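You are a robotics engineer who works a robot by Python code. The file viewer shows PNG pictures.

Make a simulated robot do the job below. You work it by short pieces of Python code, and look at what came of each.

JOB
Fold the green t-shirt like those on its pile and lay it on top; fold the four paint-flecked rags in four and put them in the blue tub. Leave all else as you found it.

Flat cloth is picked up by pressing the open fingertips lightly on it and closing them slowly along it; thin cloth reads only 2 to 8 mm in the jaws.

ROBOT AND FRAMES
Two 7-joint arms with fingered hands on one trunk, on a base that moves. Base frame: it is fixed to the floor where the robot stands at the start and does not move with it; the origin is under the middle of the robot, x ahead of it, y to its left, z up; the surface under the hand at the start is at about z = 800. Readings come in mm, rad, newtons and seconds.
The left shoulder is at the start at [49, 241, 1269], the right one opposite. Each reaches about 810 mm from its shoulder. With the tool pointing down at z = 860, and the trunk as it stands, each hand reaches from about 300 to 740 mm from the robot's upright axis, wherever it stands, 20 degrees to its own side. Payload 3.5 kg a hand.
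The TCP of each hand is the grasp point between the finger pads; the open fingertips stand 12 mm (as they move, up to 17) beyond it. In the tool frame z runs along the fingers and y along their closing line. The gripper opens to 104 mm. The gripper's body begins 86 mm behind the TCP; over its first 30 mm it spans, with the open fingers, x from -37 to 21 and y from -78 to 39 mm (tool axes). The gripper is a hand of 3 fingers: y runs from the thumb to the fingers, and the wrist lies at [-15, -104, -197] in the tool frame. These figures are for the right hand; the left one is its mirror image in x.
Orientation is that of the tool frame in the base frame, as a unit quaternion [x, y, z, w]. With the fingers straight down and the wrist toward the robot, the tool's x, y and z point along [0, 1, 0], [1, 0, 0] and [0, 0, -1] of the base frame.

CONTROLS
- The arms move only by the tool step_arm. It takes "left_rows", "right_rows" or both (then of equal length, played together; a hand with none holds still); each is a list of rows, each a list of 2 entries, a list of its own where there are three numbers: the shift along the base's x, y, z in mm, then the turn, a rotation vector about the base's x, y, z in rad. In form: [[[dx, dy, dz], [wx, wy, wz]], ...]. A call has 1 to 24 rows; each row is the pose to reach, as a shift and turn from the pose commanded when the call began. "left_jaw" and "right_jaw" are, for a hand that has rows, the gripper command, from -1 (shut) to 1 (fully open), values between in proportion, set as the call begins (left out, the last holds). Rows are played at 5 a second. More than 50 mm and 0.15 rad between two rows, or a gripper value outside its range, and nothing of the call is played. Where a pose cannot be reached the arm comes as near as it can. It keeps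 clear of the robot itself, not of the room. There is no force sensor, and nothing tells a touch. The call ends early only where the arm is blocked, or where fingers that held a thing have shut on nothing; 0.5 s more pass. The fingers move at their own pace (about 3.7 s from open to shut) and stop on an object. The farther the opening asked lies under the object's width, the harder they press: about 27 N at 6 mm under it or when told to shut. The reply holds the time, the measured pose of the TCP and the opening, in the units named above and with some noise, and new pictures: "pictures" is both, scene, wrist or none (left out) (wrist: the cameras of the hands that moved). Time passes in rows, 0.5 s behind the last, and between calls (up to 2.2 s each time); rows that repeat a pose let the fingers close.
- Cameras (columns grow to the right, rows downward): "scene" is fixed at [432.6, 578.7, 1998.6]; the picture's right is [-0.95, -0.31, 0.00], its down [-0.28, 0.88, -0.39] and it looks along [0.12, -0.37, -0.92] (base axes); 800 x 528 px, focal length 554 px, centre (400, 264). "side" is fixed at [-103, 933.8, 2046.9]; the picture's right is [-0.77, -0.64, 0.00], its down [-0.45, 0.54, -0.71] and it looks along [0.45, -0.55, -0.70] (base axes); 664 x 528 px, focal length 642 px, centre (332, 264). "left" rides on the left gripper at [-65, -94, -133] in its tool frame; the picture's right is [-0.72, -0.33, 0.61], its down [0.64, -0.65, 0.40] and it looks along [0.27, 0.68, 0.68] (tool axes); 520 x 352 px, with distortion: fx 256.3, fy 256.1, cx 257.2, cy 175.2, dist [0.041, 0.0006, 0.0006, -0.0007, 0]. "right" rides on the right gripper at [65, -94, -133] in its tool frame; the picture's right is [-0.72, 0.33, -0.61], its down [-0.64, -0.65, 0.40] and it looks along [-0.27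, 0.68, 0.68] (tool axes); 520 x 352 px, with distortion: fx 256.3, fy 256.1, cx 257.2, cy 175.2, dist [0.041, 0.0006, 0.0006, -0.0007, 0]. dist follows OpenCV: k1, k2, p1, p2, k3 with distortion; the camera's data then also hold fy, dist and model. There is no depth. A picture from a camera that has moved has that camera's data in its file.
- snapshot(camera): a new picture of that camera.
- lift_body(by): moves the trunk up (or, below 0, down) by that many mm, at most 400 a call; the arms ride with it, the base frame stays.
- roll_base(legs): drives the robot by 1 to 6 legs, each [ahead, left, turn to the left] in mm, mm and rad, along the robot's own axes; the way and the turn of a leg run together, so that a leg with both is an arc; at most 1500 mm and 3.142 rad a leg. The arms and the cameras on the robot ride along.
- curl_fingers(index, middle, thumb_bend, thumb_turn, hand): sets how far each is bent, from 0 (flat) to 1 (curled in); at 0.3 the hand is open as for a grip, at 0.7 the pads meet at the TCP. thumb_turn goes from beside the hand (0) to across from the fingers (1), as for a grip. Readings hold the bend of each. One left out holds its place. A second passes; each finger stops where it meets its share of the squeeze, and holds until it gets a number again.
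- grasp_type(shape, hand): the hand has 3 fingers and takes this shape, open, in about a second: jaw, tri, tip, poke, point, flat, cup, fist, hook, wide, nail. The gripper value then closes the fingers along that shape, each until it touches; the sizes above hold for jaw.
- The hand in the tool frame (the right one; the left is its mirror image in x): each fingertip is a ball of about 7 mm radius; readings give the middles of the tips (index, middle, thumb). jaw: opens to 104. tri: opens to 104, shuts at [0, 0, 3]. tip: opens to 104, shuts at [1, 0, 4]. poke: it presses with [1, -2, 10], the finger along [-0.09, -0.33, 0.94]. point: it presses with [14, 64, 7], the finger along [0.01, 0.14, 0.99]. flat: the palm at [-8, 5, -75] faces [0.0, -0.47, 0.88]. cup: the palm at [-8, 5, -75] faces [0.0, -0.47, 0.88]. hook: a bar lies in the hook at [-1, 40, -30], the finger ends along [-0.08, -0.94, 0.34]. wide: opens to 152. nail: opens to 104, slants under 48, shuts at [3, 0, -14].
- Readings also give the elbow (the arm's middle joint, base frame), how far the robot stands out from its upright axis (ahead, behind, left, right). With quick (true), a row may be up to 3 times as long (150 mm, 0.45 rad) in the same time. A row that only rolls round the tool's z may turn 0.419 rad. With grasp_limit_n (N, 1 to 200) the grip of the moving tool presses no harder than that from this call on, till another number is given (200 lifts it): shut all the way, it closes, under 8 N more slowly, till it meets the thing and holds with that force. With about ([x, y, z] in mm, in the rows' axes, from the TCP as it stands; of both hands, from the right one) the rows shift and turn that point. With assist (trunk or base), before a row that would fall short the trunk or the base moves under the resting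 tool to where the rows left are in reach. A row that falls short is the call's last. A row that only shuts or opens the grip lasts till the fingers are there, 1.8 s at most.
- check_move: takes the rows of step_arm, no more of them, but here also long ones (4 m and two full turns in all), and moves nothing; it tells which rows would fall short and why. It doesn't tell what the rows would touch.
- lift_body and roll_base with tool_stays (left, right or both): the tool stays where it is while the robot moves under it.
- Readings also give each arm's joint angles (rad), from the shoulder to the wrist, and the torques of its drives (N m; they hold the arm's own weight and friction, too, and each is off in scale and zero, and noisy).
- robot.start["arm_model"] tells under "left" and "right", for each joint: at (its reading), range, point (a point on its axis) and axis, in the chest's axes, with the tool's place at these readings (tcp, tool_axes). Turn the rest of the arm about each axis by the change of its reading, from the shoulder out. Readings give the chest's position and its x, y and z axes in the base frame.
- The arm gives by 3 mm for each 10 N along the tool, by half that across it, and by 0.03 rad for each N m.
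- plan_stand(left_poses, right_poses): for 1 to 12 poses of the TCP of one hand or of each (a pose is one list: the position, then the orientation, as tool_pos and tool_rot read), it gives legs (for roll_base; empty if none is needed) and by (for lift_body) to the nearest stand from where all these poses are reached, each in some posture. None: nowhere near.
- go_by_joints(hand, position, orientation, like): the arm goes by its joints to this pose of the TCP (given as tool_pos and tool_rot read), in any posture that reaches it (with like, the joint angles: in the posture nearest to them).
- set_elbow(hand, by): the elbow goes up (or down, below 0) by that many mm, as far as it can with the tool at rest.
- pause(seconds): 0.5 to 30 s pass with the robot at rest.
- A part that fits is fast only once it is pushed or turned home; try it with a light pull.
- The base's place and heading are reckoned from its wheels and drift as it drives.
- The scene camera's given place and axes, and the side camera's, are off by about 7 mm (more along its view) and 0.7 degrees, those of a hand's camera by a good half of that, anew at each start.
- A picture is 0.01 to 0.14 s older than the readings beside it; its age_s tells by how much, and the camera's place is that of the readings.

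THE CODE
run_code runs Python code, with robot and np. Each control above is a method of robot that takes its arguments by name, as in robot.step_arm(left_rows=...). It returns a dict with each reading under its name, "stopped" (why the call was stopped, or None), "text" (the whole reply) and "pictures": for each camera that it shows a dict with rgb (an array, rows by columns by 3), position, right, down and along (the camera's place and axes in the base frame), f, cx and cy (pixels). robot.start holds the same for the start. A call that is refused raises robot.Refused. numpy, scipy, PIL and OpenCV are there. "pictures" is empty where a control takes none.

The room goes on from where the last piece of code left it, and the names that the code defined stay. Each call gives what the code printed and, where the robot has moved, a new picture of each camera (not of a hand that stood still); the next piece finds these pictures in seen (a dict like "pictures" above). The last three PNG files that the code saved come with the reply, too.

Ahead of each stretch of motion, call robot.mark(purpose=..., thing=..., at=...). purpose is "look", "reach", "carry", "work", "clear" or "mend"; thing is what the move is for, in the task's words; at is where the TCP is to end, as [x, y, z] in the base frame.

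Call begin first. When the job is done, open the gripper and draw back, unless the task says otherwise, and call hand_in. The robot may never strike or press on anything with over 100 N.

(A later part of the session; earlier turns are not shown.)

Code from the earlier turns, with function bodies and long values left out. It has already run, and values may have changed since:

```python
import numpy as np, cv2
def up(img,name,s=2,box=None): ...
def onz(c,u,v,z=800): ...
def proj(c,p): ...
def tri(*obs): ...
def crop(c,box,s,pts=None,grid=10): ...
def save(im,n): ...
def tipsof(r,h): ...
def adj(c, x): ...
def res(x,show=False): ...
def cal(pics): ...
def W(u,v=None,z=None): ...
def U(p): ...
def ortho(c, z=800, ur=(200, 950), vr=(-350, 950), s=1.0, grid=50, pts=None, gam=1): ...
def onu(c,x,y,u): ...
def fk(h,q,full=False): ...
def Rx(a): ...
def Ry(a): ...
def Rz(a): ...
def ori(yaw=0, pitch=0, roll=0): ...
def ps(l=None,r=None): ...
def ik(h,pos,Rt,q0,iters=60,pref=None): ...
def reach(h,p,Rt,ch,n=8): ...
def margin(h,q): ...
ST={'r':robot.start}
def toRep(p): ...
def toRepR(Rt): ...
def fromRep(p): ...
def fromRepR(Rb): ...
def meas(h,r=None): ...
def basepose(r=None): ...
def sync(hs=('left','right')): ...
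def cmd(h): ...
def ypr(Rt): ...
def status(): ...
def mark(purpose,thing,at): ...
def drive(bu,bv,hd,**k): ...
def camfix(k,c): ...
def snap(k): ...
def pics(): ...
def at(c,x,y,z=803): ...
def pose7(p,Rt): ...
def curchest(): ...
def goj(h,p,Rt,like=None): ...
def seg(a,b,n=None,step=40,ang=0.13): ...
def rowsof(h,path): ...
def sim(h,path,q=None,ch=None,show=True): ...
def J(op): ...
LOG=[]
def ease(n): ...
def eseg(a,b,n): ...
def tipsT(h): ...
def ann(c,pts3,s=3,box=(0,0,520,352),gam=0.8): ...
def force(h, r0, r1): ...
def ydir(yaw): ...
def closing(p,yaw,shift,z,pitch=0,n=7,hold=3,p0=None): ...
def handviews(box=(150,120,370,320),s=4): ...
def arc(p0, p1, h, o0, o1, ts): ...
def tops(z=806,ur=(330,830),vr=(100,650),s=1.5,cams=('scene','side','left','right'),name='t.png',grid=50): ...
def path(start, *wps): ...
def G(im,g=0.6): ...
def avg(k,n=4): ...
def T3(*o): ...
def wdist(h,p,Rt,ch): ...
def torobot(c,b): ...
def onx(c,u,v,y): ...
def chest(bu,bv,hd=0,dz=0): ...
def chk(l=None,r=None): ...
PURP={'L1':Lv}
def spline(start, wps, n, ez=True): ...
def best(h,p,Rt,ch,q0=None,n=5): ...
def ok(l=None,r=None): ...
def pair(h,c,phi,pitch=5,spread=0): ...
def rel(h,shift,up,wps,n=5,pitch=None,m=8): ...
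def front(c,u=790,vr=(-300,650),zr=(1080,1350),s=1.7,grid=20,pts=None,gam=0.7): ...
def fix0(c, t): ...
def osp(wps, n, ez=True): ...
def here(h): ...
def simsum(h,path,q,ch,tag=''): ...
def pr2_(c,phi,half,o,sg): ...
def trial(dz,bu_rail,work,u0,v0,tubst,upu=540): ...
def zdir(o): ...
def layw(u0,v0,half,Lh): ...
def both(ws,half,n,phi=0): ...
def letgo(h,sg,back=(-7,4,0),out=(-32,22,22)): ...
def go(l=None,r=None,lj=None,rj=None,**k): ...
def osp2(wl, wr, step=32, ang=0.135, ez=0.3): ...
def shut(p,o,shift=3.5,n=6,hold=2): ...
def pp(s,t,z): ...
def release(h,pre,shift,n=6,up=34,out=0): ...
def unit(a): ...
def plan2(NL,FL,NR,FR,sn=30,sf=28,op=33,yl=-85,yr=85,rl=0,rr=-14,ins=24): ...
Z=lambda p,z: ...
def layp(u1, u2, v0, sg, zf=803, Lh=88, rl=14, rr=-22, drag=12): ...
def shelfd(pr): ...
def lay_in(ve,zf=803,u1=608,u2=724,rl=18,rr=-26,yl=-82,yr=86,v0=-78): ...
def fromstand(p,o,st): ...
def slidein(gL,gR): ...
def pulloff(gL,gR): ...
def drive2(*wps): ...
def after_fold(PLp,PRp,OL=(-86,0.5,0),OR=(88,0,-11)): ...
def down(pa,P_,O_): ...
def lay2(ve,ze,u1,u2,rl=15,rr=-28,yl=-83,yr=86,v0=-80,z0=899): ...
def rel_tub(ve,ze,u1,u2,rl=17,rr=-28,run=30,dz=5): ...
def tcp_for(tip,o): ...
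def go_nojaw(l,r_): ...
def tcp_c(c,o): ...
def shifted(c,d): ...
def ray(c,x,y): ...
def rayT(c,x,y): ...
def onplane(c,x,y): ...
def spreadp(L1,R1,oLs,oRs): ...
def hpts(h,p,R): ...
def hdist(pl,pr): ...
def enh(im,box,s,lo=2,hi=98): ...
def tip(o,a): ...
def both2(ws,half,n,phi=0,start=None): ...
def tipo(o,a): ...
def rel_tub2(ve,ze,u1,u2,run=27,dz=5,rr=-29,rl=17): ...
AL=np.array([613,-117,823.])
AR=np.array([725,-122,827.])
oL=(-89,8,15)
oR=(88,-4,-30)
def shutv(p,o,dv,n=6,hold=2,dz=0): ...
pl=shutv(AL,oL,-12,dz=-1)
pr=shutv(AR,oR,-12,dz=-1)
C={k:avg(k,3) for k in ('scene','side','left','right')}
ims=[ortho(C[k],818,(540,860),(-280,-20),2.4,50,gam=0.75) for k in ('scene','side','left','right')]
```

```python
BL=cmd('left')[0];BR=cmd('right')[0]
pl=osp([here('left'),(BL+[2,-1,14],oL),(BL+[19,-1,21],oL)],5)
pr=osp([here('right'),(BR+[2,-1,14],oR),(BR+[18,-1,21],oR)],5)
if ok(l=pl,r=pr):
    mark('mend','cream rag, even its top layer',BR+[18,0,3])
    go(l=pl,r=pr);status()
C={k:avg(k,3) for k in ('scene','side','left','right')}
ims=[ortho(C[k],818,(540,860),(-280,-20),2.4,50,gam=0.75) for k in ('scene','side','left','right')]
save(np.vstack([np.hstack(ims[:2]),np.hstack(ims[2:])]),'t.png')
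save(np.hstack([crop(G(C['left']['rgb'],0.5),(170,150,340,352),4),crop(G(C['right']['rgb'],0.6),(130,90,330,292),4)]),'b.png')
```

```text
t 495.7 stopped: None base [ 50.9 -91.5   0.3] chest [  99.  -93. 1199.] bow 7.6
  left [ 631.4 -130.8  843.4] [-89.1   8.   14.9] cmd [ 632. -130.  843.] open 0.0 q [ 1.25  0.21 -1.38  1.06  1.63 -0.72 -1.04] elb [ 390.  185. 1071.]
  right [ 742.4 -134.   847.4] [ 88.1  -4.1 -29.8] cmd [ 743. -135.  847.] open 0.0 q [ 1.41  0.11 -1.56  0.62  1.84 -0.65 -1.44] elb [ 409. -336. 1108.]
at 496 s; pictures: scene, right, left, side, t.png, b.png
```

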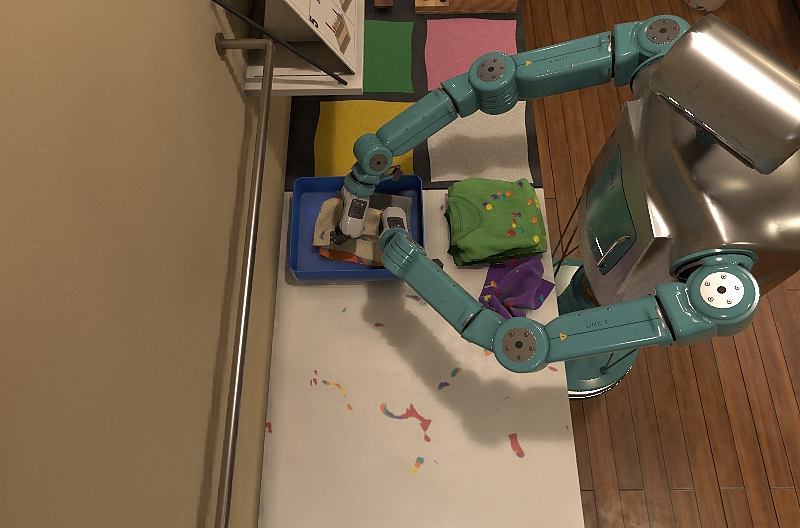

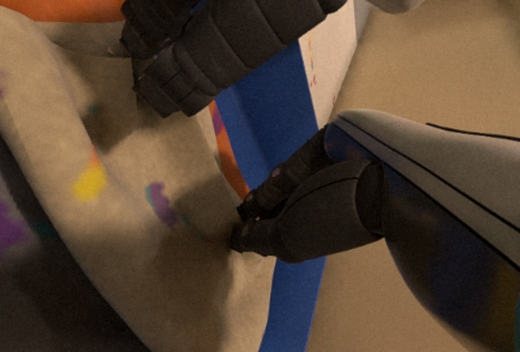

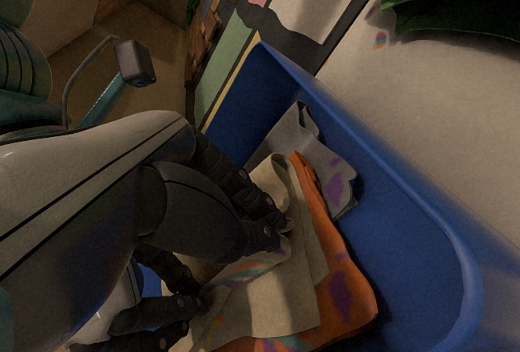

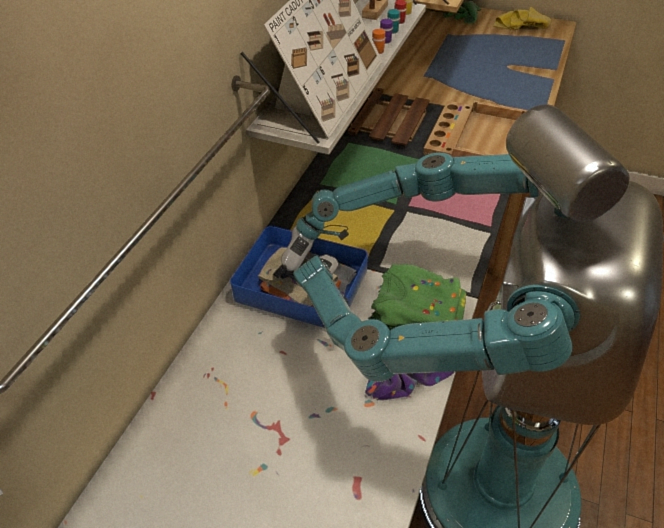

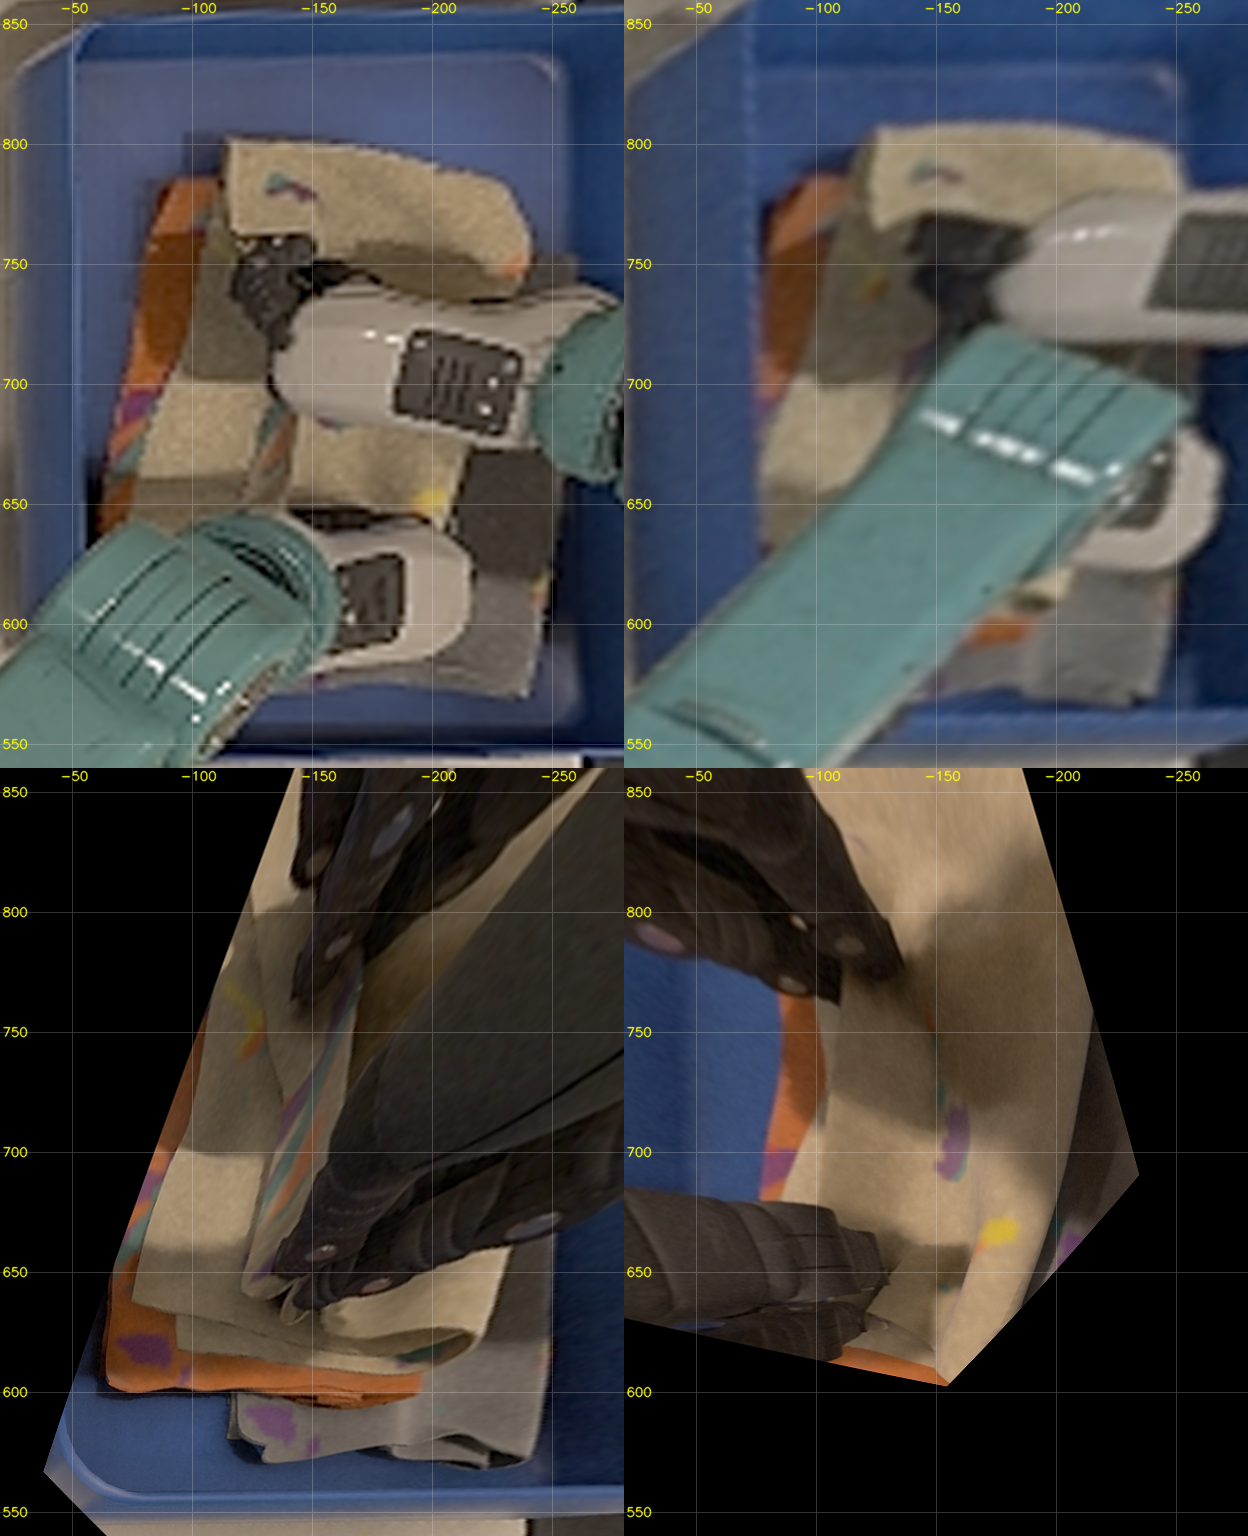

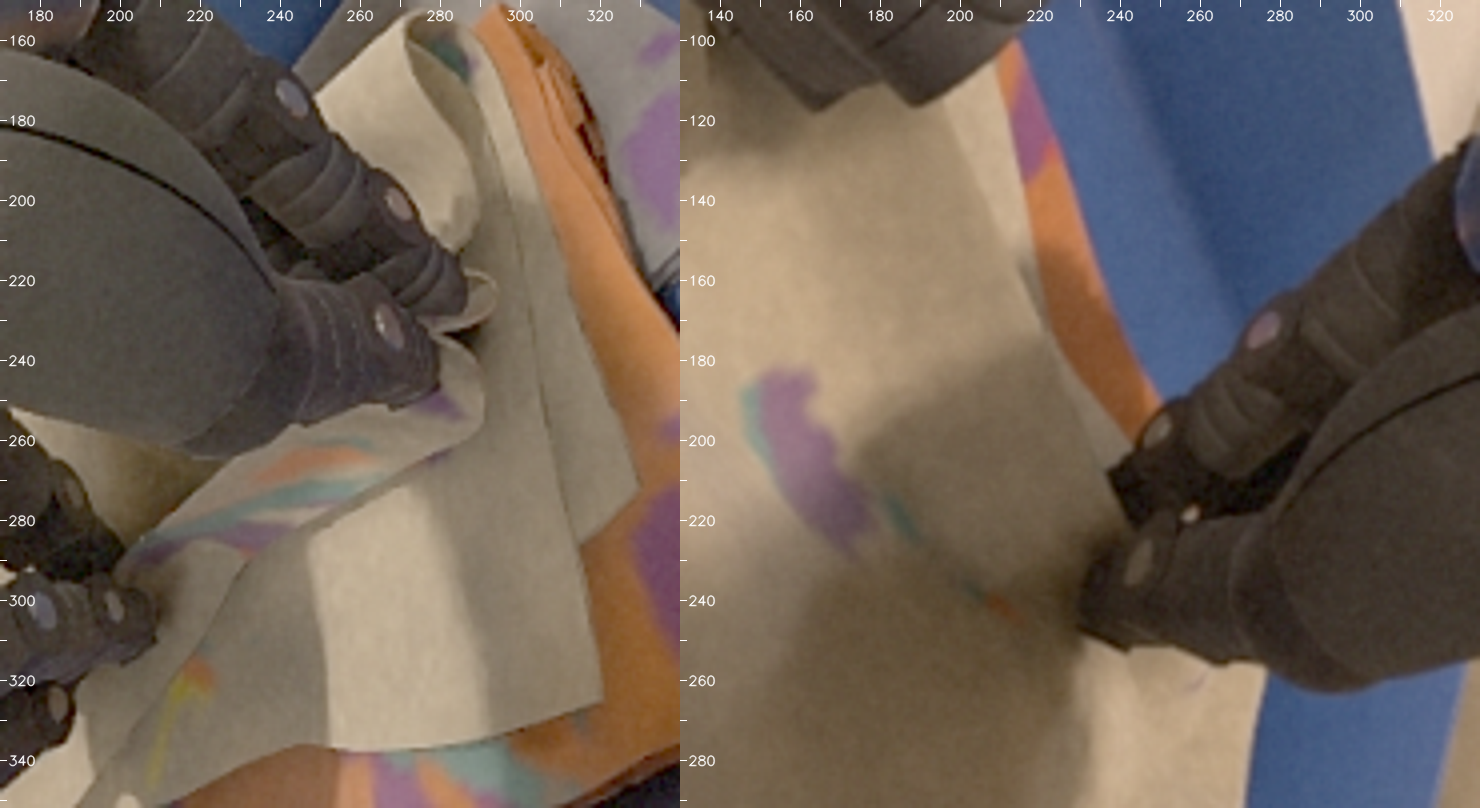

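```python
EL=np.array([633,-122,824.]);ER=np.array([743,-130,828.5])
pl=osp([here('left'),(EL+[0,-1,12],oL),(EL,oL)],4);pr=osp([here('right'),(ER+[0,-1,11],oR),(ER,oR)],4)
ql=shutv(EL,oL,14,hold=0);qr=shutv(ER,oR,14,hold=0)
ul,ur=osp2([(EL+[0,14,0],oL),(EL+[-2,14,25],oL),(EL+[-28,4,92],(-86,2,16))],[(ER+[0,14,0],oR),(ER+[-3,14,25],oR),(ER+[-30,4,90],(87,0,-29))],step=18)
print(shelfd(ur))
if ok(l=pl+ql+ul,r=pr+qr+ur):
    go(l=pl,r=pr)
    mark('clear','cream rag in the blue tub',ur[-1][0])
    go(l=ql+ul,r=qr+ur,lj=33,rj=33);status()
C={k:avg(k,4) for k in ('scene','side','left','right')}
ims=[ortho(C[k],818,(540,860),(-280,-20),2.4,50,gam=0.75) for k in ('scene','side','left','right')]
save(np.vstack([np.hstack(ims[:2]),np.hstack(ims[2:])]),'t.png')
```

```text
84
t 499.7 stopped: None base [ 51.  -91.4   0.3] chest [  99.  -92. 1199.] bow 7.7
  left [ 605.  -117.5  915.4] [-85.8   2.3  16.2] cmd [ 605. -118.  916.] open 31.9 q [ 1.44  0.34 -1.48  1.43  1.39 -0.81 -0.54] elb [ 400.  223. 1120.]
  right [ 713.  -125.4  919. ] [ 86.9  -0.4 -29. ] cmd [ 713.  -126.   918.5] open 33.5 q [ 1.57  0.32 -1.68  1.1   1.71 -0.6  -1.01] elb [ 413. -399. 1154.]
at 500 s; pictures: scene, right, left, side, t.png
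```

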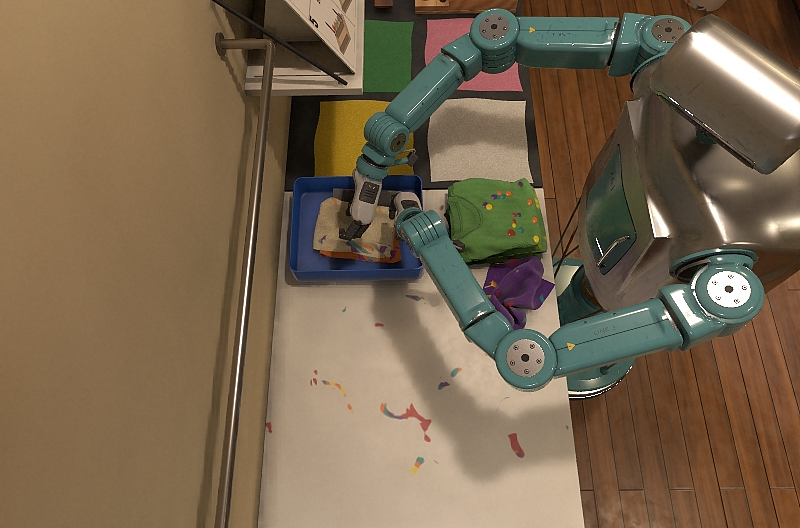

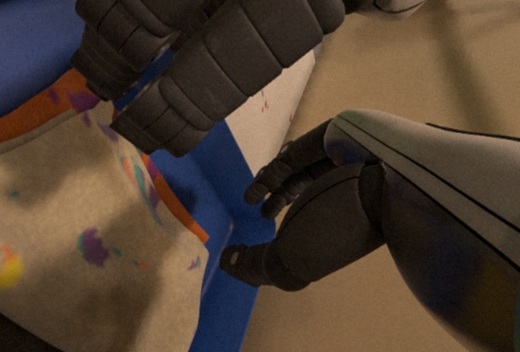

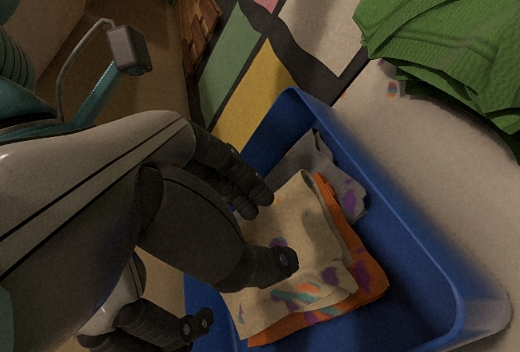

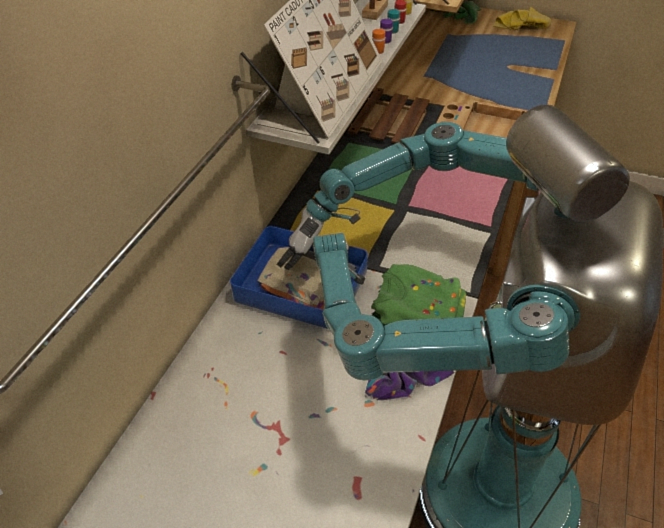

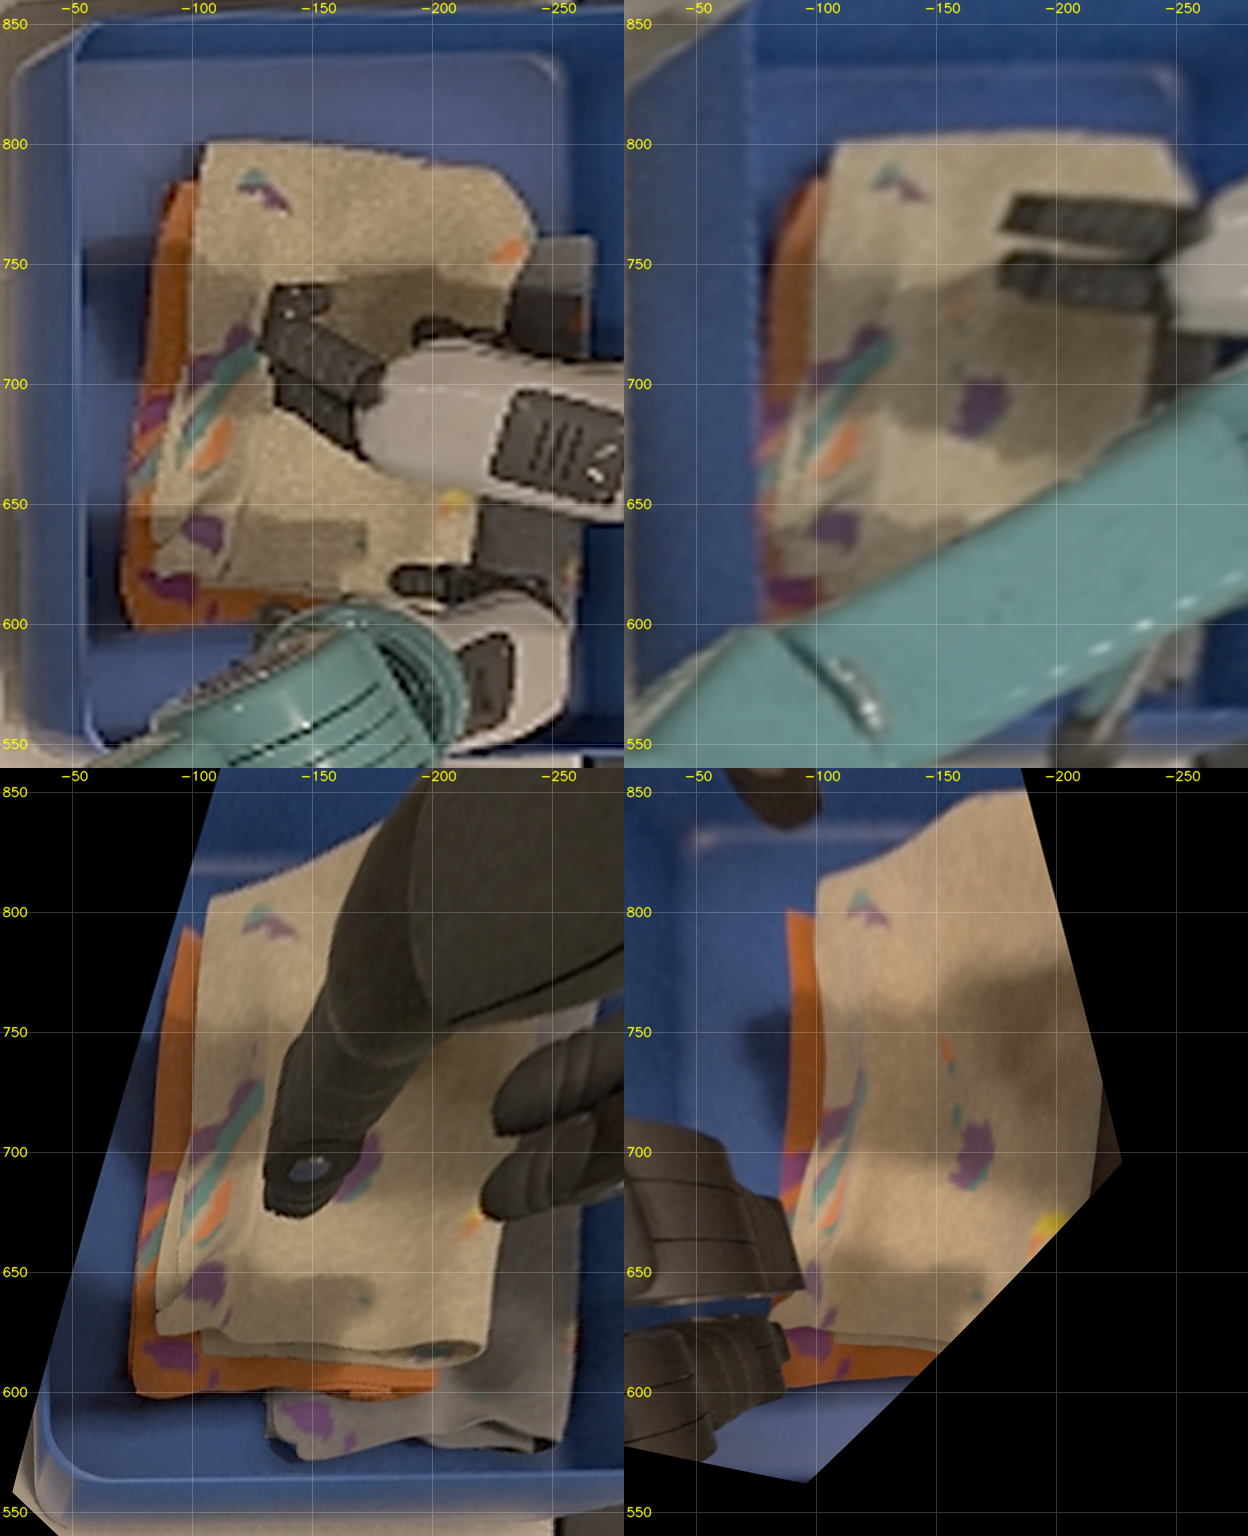

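```python
print(type(PURP), PURP.keys() if isinstance(PURP,dict) else len(PURP))
for k,c in (PURP.items() if isinstance(PURP,dict) else enumerate(PURP)):
    print(k, type(c), U(c['position']).round() if isinstance(c,dict) and 'position' in c else (c.keys() if isinstance(c,dict) else ''))
print(len(LOG), [ (i,list(x['pictures'].keys())) for i,x in enumerate(LOG) if x.get('pictures')][-10:])
```

```text
<class 'dict'> dict_keys(['L1', 'L2'])
L1 <class 'dict'> [405. 255. 977.]
L2 <class 'dict'> [ 329.   65. 1062.]
127 []
at 500 s; pictures: none, as the robot has not moved
```

```python
def around(c,p,r,s,g=0.6):
    x,y=proj(c,W(*p));H,Wd=c['rgb'].shape[:2]
    box=(int(max(0,x-r)),int(max(0,y-r)),int(min(Wd,x+r)),int(min(H,y+r)))
    return crop(G(c['rgb'],g),box,s)
def hs(ims):
    H=max(i.shape[0] for i in ims);return np.hstack([np.pad(i,((0,H-i.shape[0]),(0,0),(0,0))) for i in ims])
save(hs([around(PURP['L1'],(345,15,820),95,4.5),around(PURP['L2'],(345,15,820),130,3.3)]),'a.png')
save(hs([around(C['scene'],(345,15,820),55,7),around(C['side'],(345,15,820),55,7)]),'b.png')
save(hs([ortho(PURP[k],815,(220,470),(-110,150),3,50,gam=0.6) for k in PURP]),'c.png')
```

```text
at 500 s; pictures: a.png, b.png, c.png
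```

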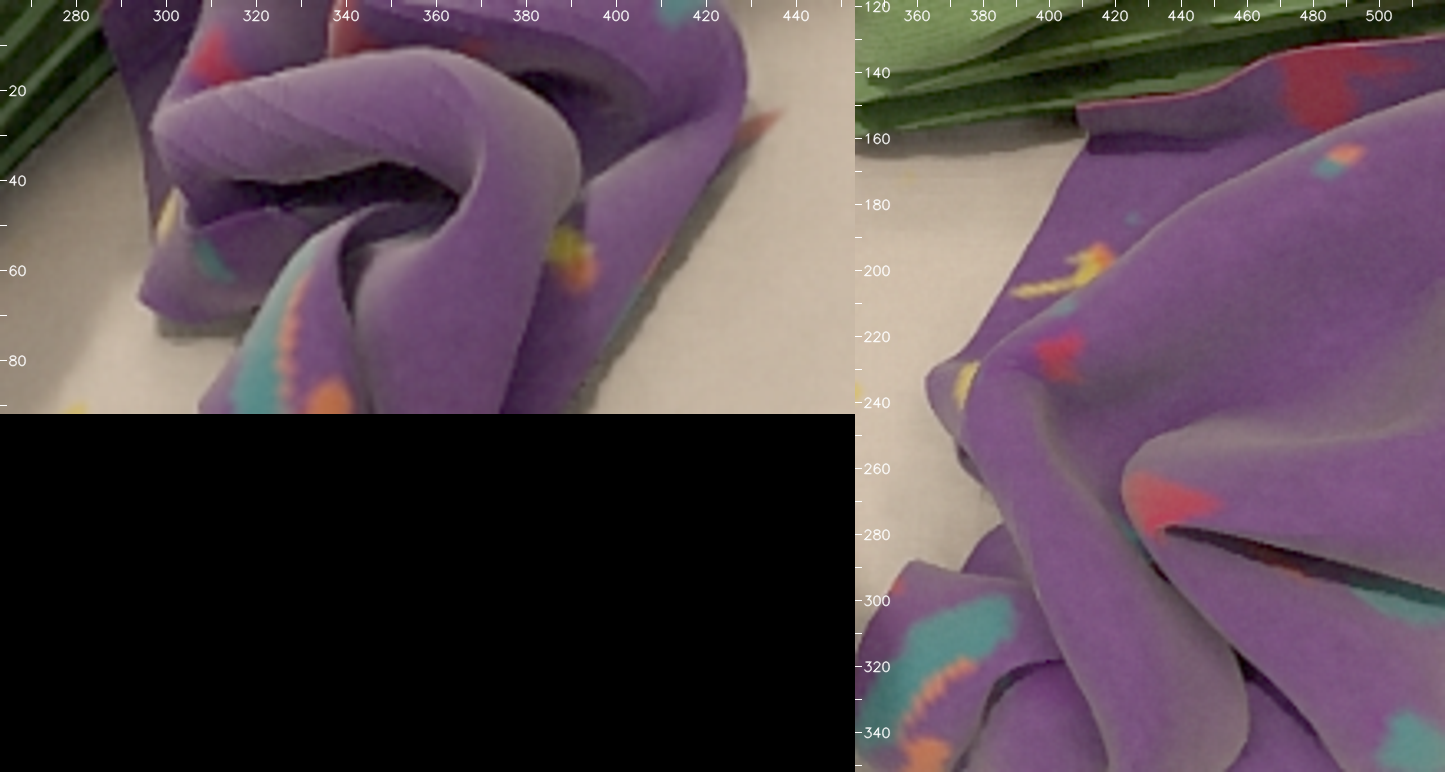

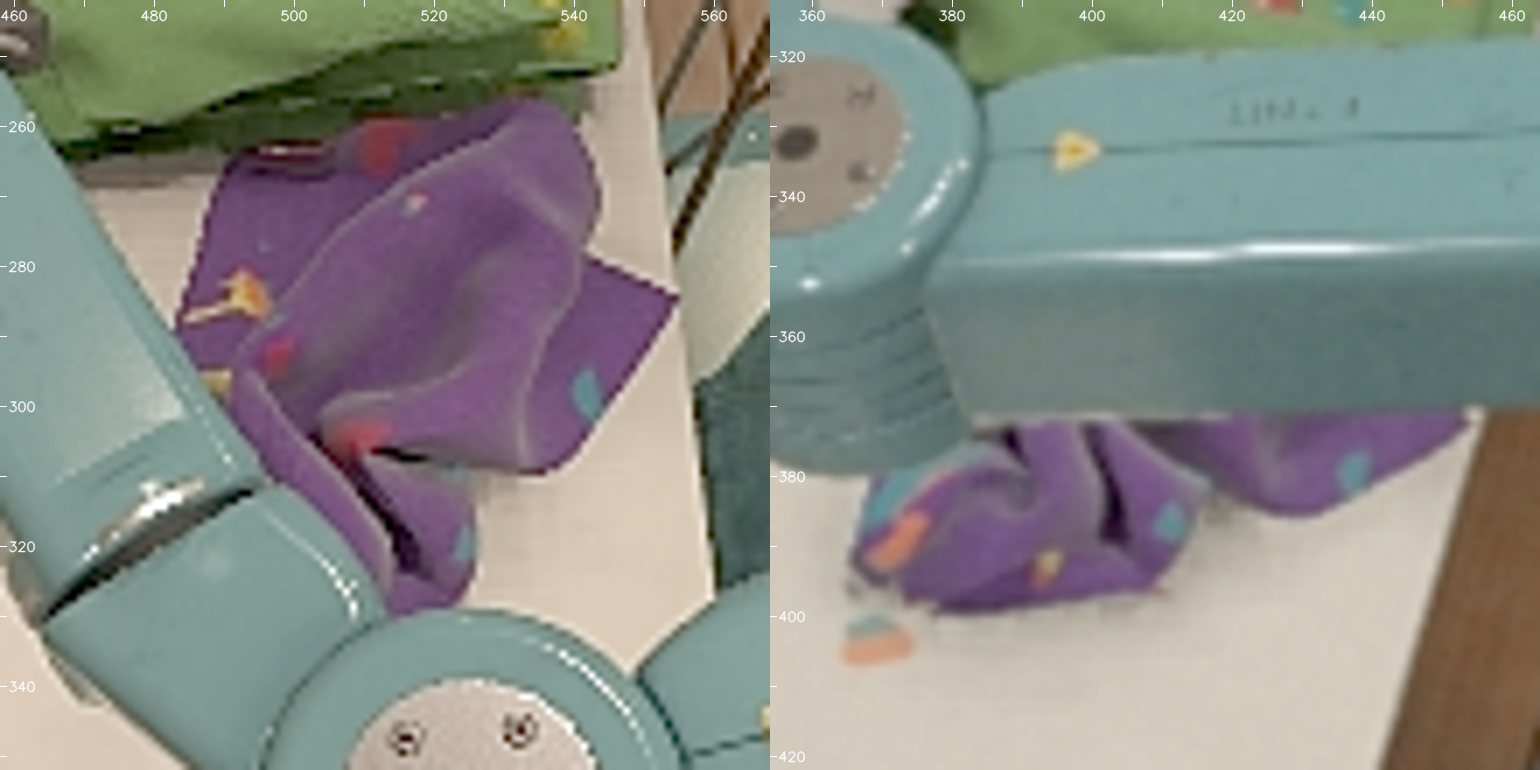

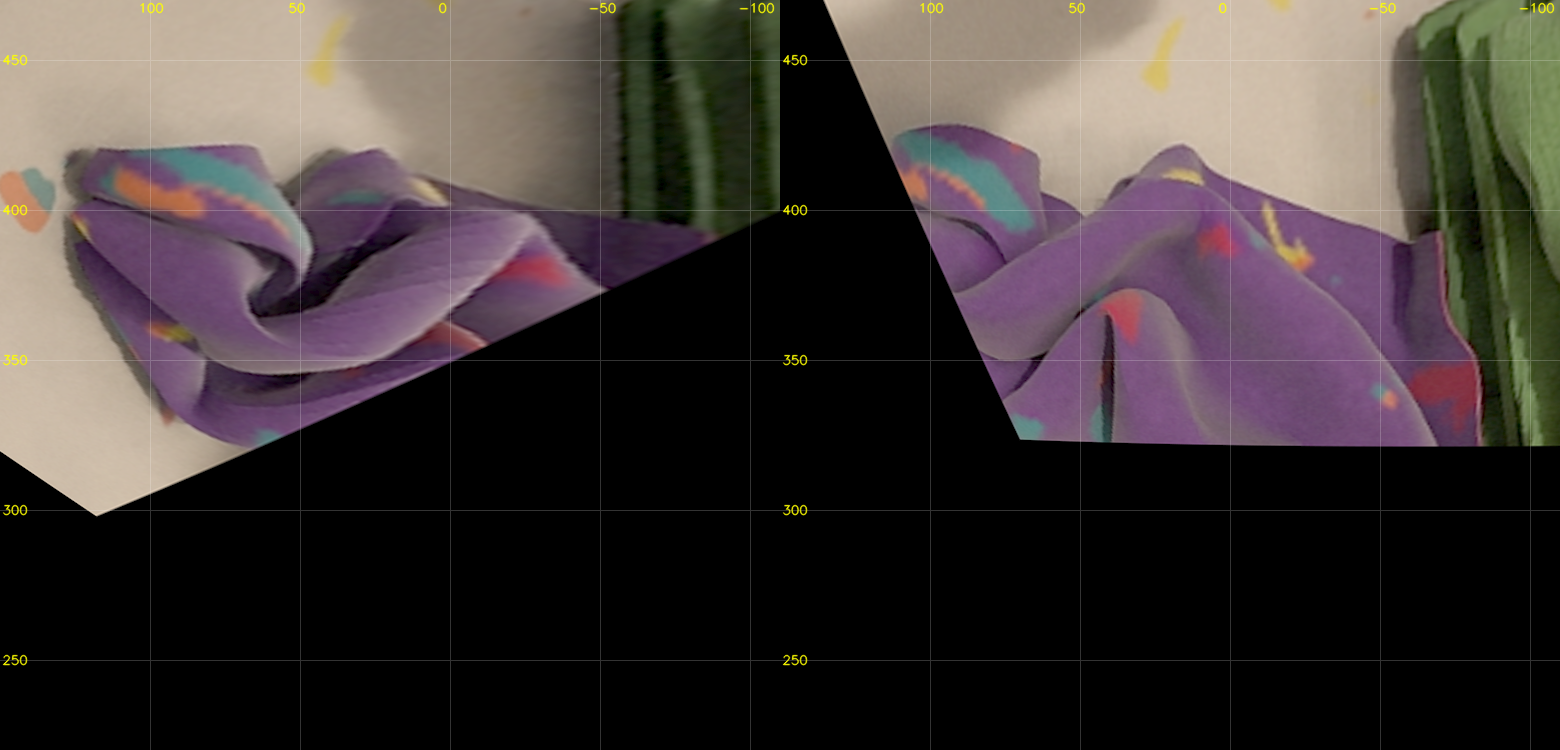

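```python
def trial(bu,bv,v0=170,u0=345):
    ch=chest(bu,bv,0,-70);b=basepose()
    d=np.array([bu-b[0],bv-b[1],0])
    L0=(here('left')[0]+d,here('left')[1]);R0_=(here('right')[0]+d,here('right')[1])
    wr=[R0_,([470,10,930],(40,0,-22)),([388,-28,880],(-5,0,-14)),([385,-38,811],(-5,0,-14)),([400,-25,860],(-5,0,-10)),([470,0,885],(-10,0,0))]
    wl=[L0,([330,120,940],(-55,0,5)),([285,20,880],(-40,0,0)),([275,-15,811],(-36,0,0)),([290,0,900],(-40,0,0))]
    ql=simsum('left',osp(wl,30),None,ch,'pick');qr=simsum('right',osp(wr,30),None,ch,'pick')
    wl2=[wl[-1],([320,150,1060],(-55,0,0)),([u0-5,v0+97,1170],(-70,0,0)),([u0+178,v0+97,975],(-73,0,0)),([u0+25,v0+97,822],(-85,0,0))]
    wr2=[wr[-1],([430,30,1050],(-20,-10,15)),([u0-5,v0-97,1170],(-38,-20,35)),([u0+178,v0-97,975],(-40,-20,30)),([u0+25,v0-97,826],(-64,-40,0))]
    simsum('left',osp(wl2,50),ql,ch,'fold');simsum('right',osp(wr2,50),qr,ch,'fold')
for st in ((-125,120),(-135,70),(-110,90)):
    print(st);trial(*st)
```

```text
(-125, 120)
pick left err 0 margin 0.42 at 22 / 30 [ 1.13  0.02 -1.64  1.63  0.42 -1.22  1.13] end [ 1.3   0.09 -1.52  1.79  0.63 -1.31  1.02] elbow zmin [ 196.  337. 1034.]
pick right err 0 margin 0.48 at 18 / 30 [ 1.56  0.51 -1.78  1.87  0.69 -1.53  1.49] end [ 1.51  0.46 -1.68  1.55  0.74 -1.24  1.47] elbow zmin [ 207. -243. 1115.]
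fold left err 0 margin 0.47 at 12 / 50 [ 1.52  0.5  -1.26  2.04  1.17 -1.3   0.6 ] end [ 1.05  0.69 -1.16  1.47  1.6  -1.05 -0.94] elbow zmin [ 149.  531. 1057.]
fold right err 0 margin 0.29 at 21 / 50 [ 1.85  0.56 -1.18  2.08  1.32 -1.72  2.42] end [ 1.29  0.35 -1.46  1.39  1.24 -1.43  2.14] elbow zmin [ 212. -198. 1085.]
(-135, 70)
pick left err 0 margin 0.45 at 14 / 30 [ 1.38  0.57 -1.47  2.06  0.86 -1.14  0.7 ] end [ 1.29  0.25 -1.5   1.91  0.66 -1.28  0.98] elbow zmin [ 184.  337. 1032.]
pick right err 0 margin 0.48 at 18 / 30 [ 1.58  0.34 -1.81  1.74  0.74 -1.53  1.53] end [ 1.53  0.29 -1.71  1.41  0.78 -1.25  1.49] elbow zmin [ 215. -244. 1117.]
fold left err 0 margin 0.41 at 35 / 50 [ 1.55  0.3  -1.12  0.44  1.75 -1.36 -1.23] end [ 1.07  0.76 -1.16  1.39  1.71 -1.08 -1.1 ] elbow zmin [ 131.  498. 1068.]
fold right err 0 margin 0.27 at 21 / 50 [ 1.85  0.39 -1.21  1.95  1.26 -1.73  2.46] end [ 1.3   0.18 -1.45  1.21  1.22 -1.44  2.14] elbow zmin [ 211. -198. 1083.]
(-110, 90)
pick left err 0 margin 0.39 at 13 / 30 [ 1.39  0.57 -1.47  2.12  0.86 -1.17  0.69] end [ 1.27  0.18 -1.51  1.93  0.61 -1.35  1.04] elbow zmin [ 207.  338. 1027.]
pick right err 0 margin 0.41 at 18 / 30 [ 1.54  0.43 -1.77  1.88  0.69 -1.6   1.54] end [ 1.5   0.4  -1.67  1.57  0.72 -1.31  1.53] elbow zmin [ 229. -251. 1109.]
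fold left err 0 margin 0.36 at 11 / 50 [ 1.49  0.57 -1.26  2.15  1.13 -1.31  0.66] end [ 1.03  0.78 -1.15  1.54  1.63 -1.05 -0.98] elbow zmin [ 145.  525. 1062.]
fold right err 0 margin 0.21 at 21 / 50 [ 1.82  0.44 -1.14  2.08  1.29 -1.8   2.5 ] end [ 1.26  0.29 -1.43  1.41  1.19 -1.47  2.21] elbow zmin [ 227. -210. 1075.]
at 500 s; pictures: none, as the robot has not moved
```

```python
mark('reach','purple rag, corner by the pile',(385,-38,811))
r=drive(-128,110,0);status()
C={k:avg(k,4) for k in ('scene','side','left','right')}
PURP['L3']=C['left'];PURP['S3']=C['scene'];PURP['D3']=C['side']
save(hs([around(C['left'],(345,15,820),150,3.5),around(C['scene'],(345,15,820),55,6)]),'a.png')
ims=[ortho(C[k],803,(220,470),(-110,150),2.6,50,gam=0.6) for k in ('scene','side','left','right')]
save(np.vstack([np.hstack(ims[:2]),np.hstack(ims[2:])]),'t.png')
```

```text
t 501.9 stopped: None base [-127.1  103.1   -0.6] chest [ -79.  106. 1199.] bow 7.6
  left [427.3  75.  916.2] [-86.5   2.2  16. ] cmd [427.3  75.  916.2] open 31.9 q [ 1.44  0.34 -1.47  1.43  1.4  -0.81 -0.55] elb [ 226.  416. 1121.]
  right [534.9  66.1 919.6] [ 86.2  -0.3 -29. ] cmd [534.9  66.1 919.6] open 33.5 q [ 1.57  0.32 -1.68  1.1   1.71 -0.6  -1.01] elb [ 232. -204. 1154.]
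at 502 s; pictures: scene, right, left, side, a.png, t.png
```

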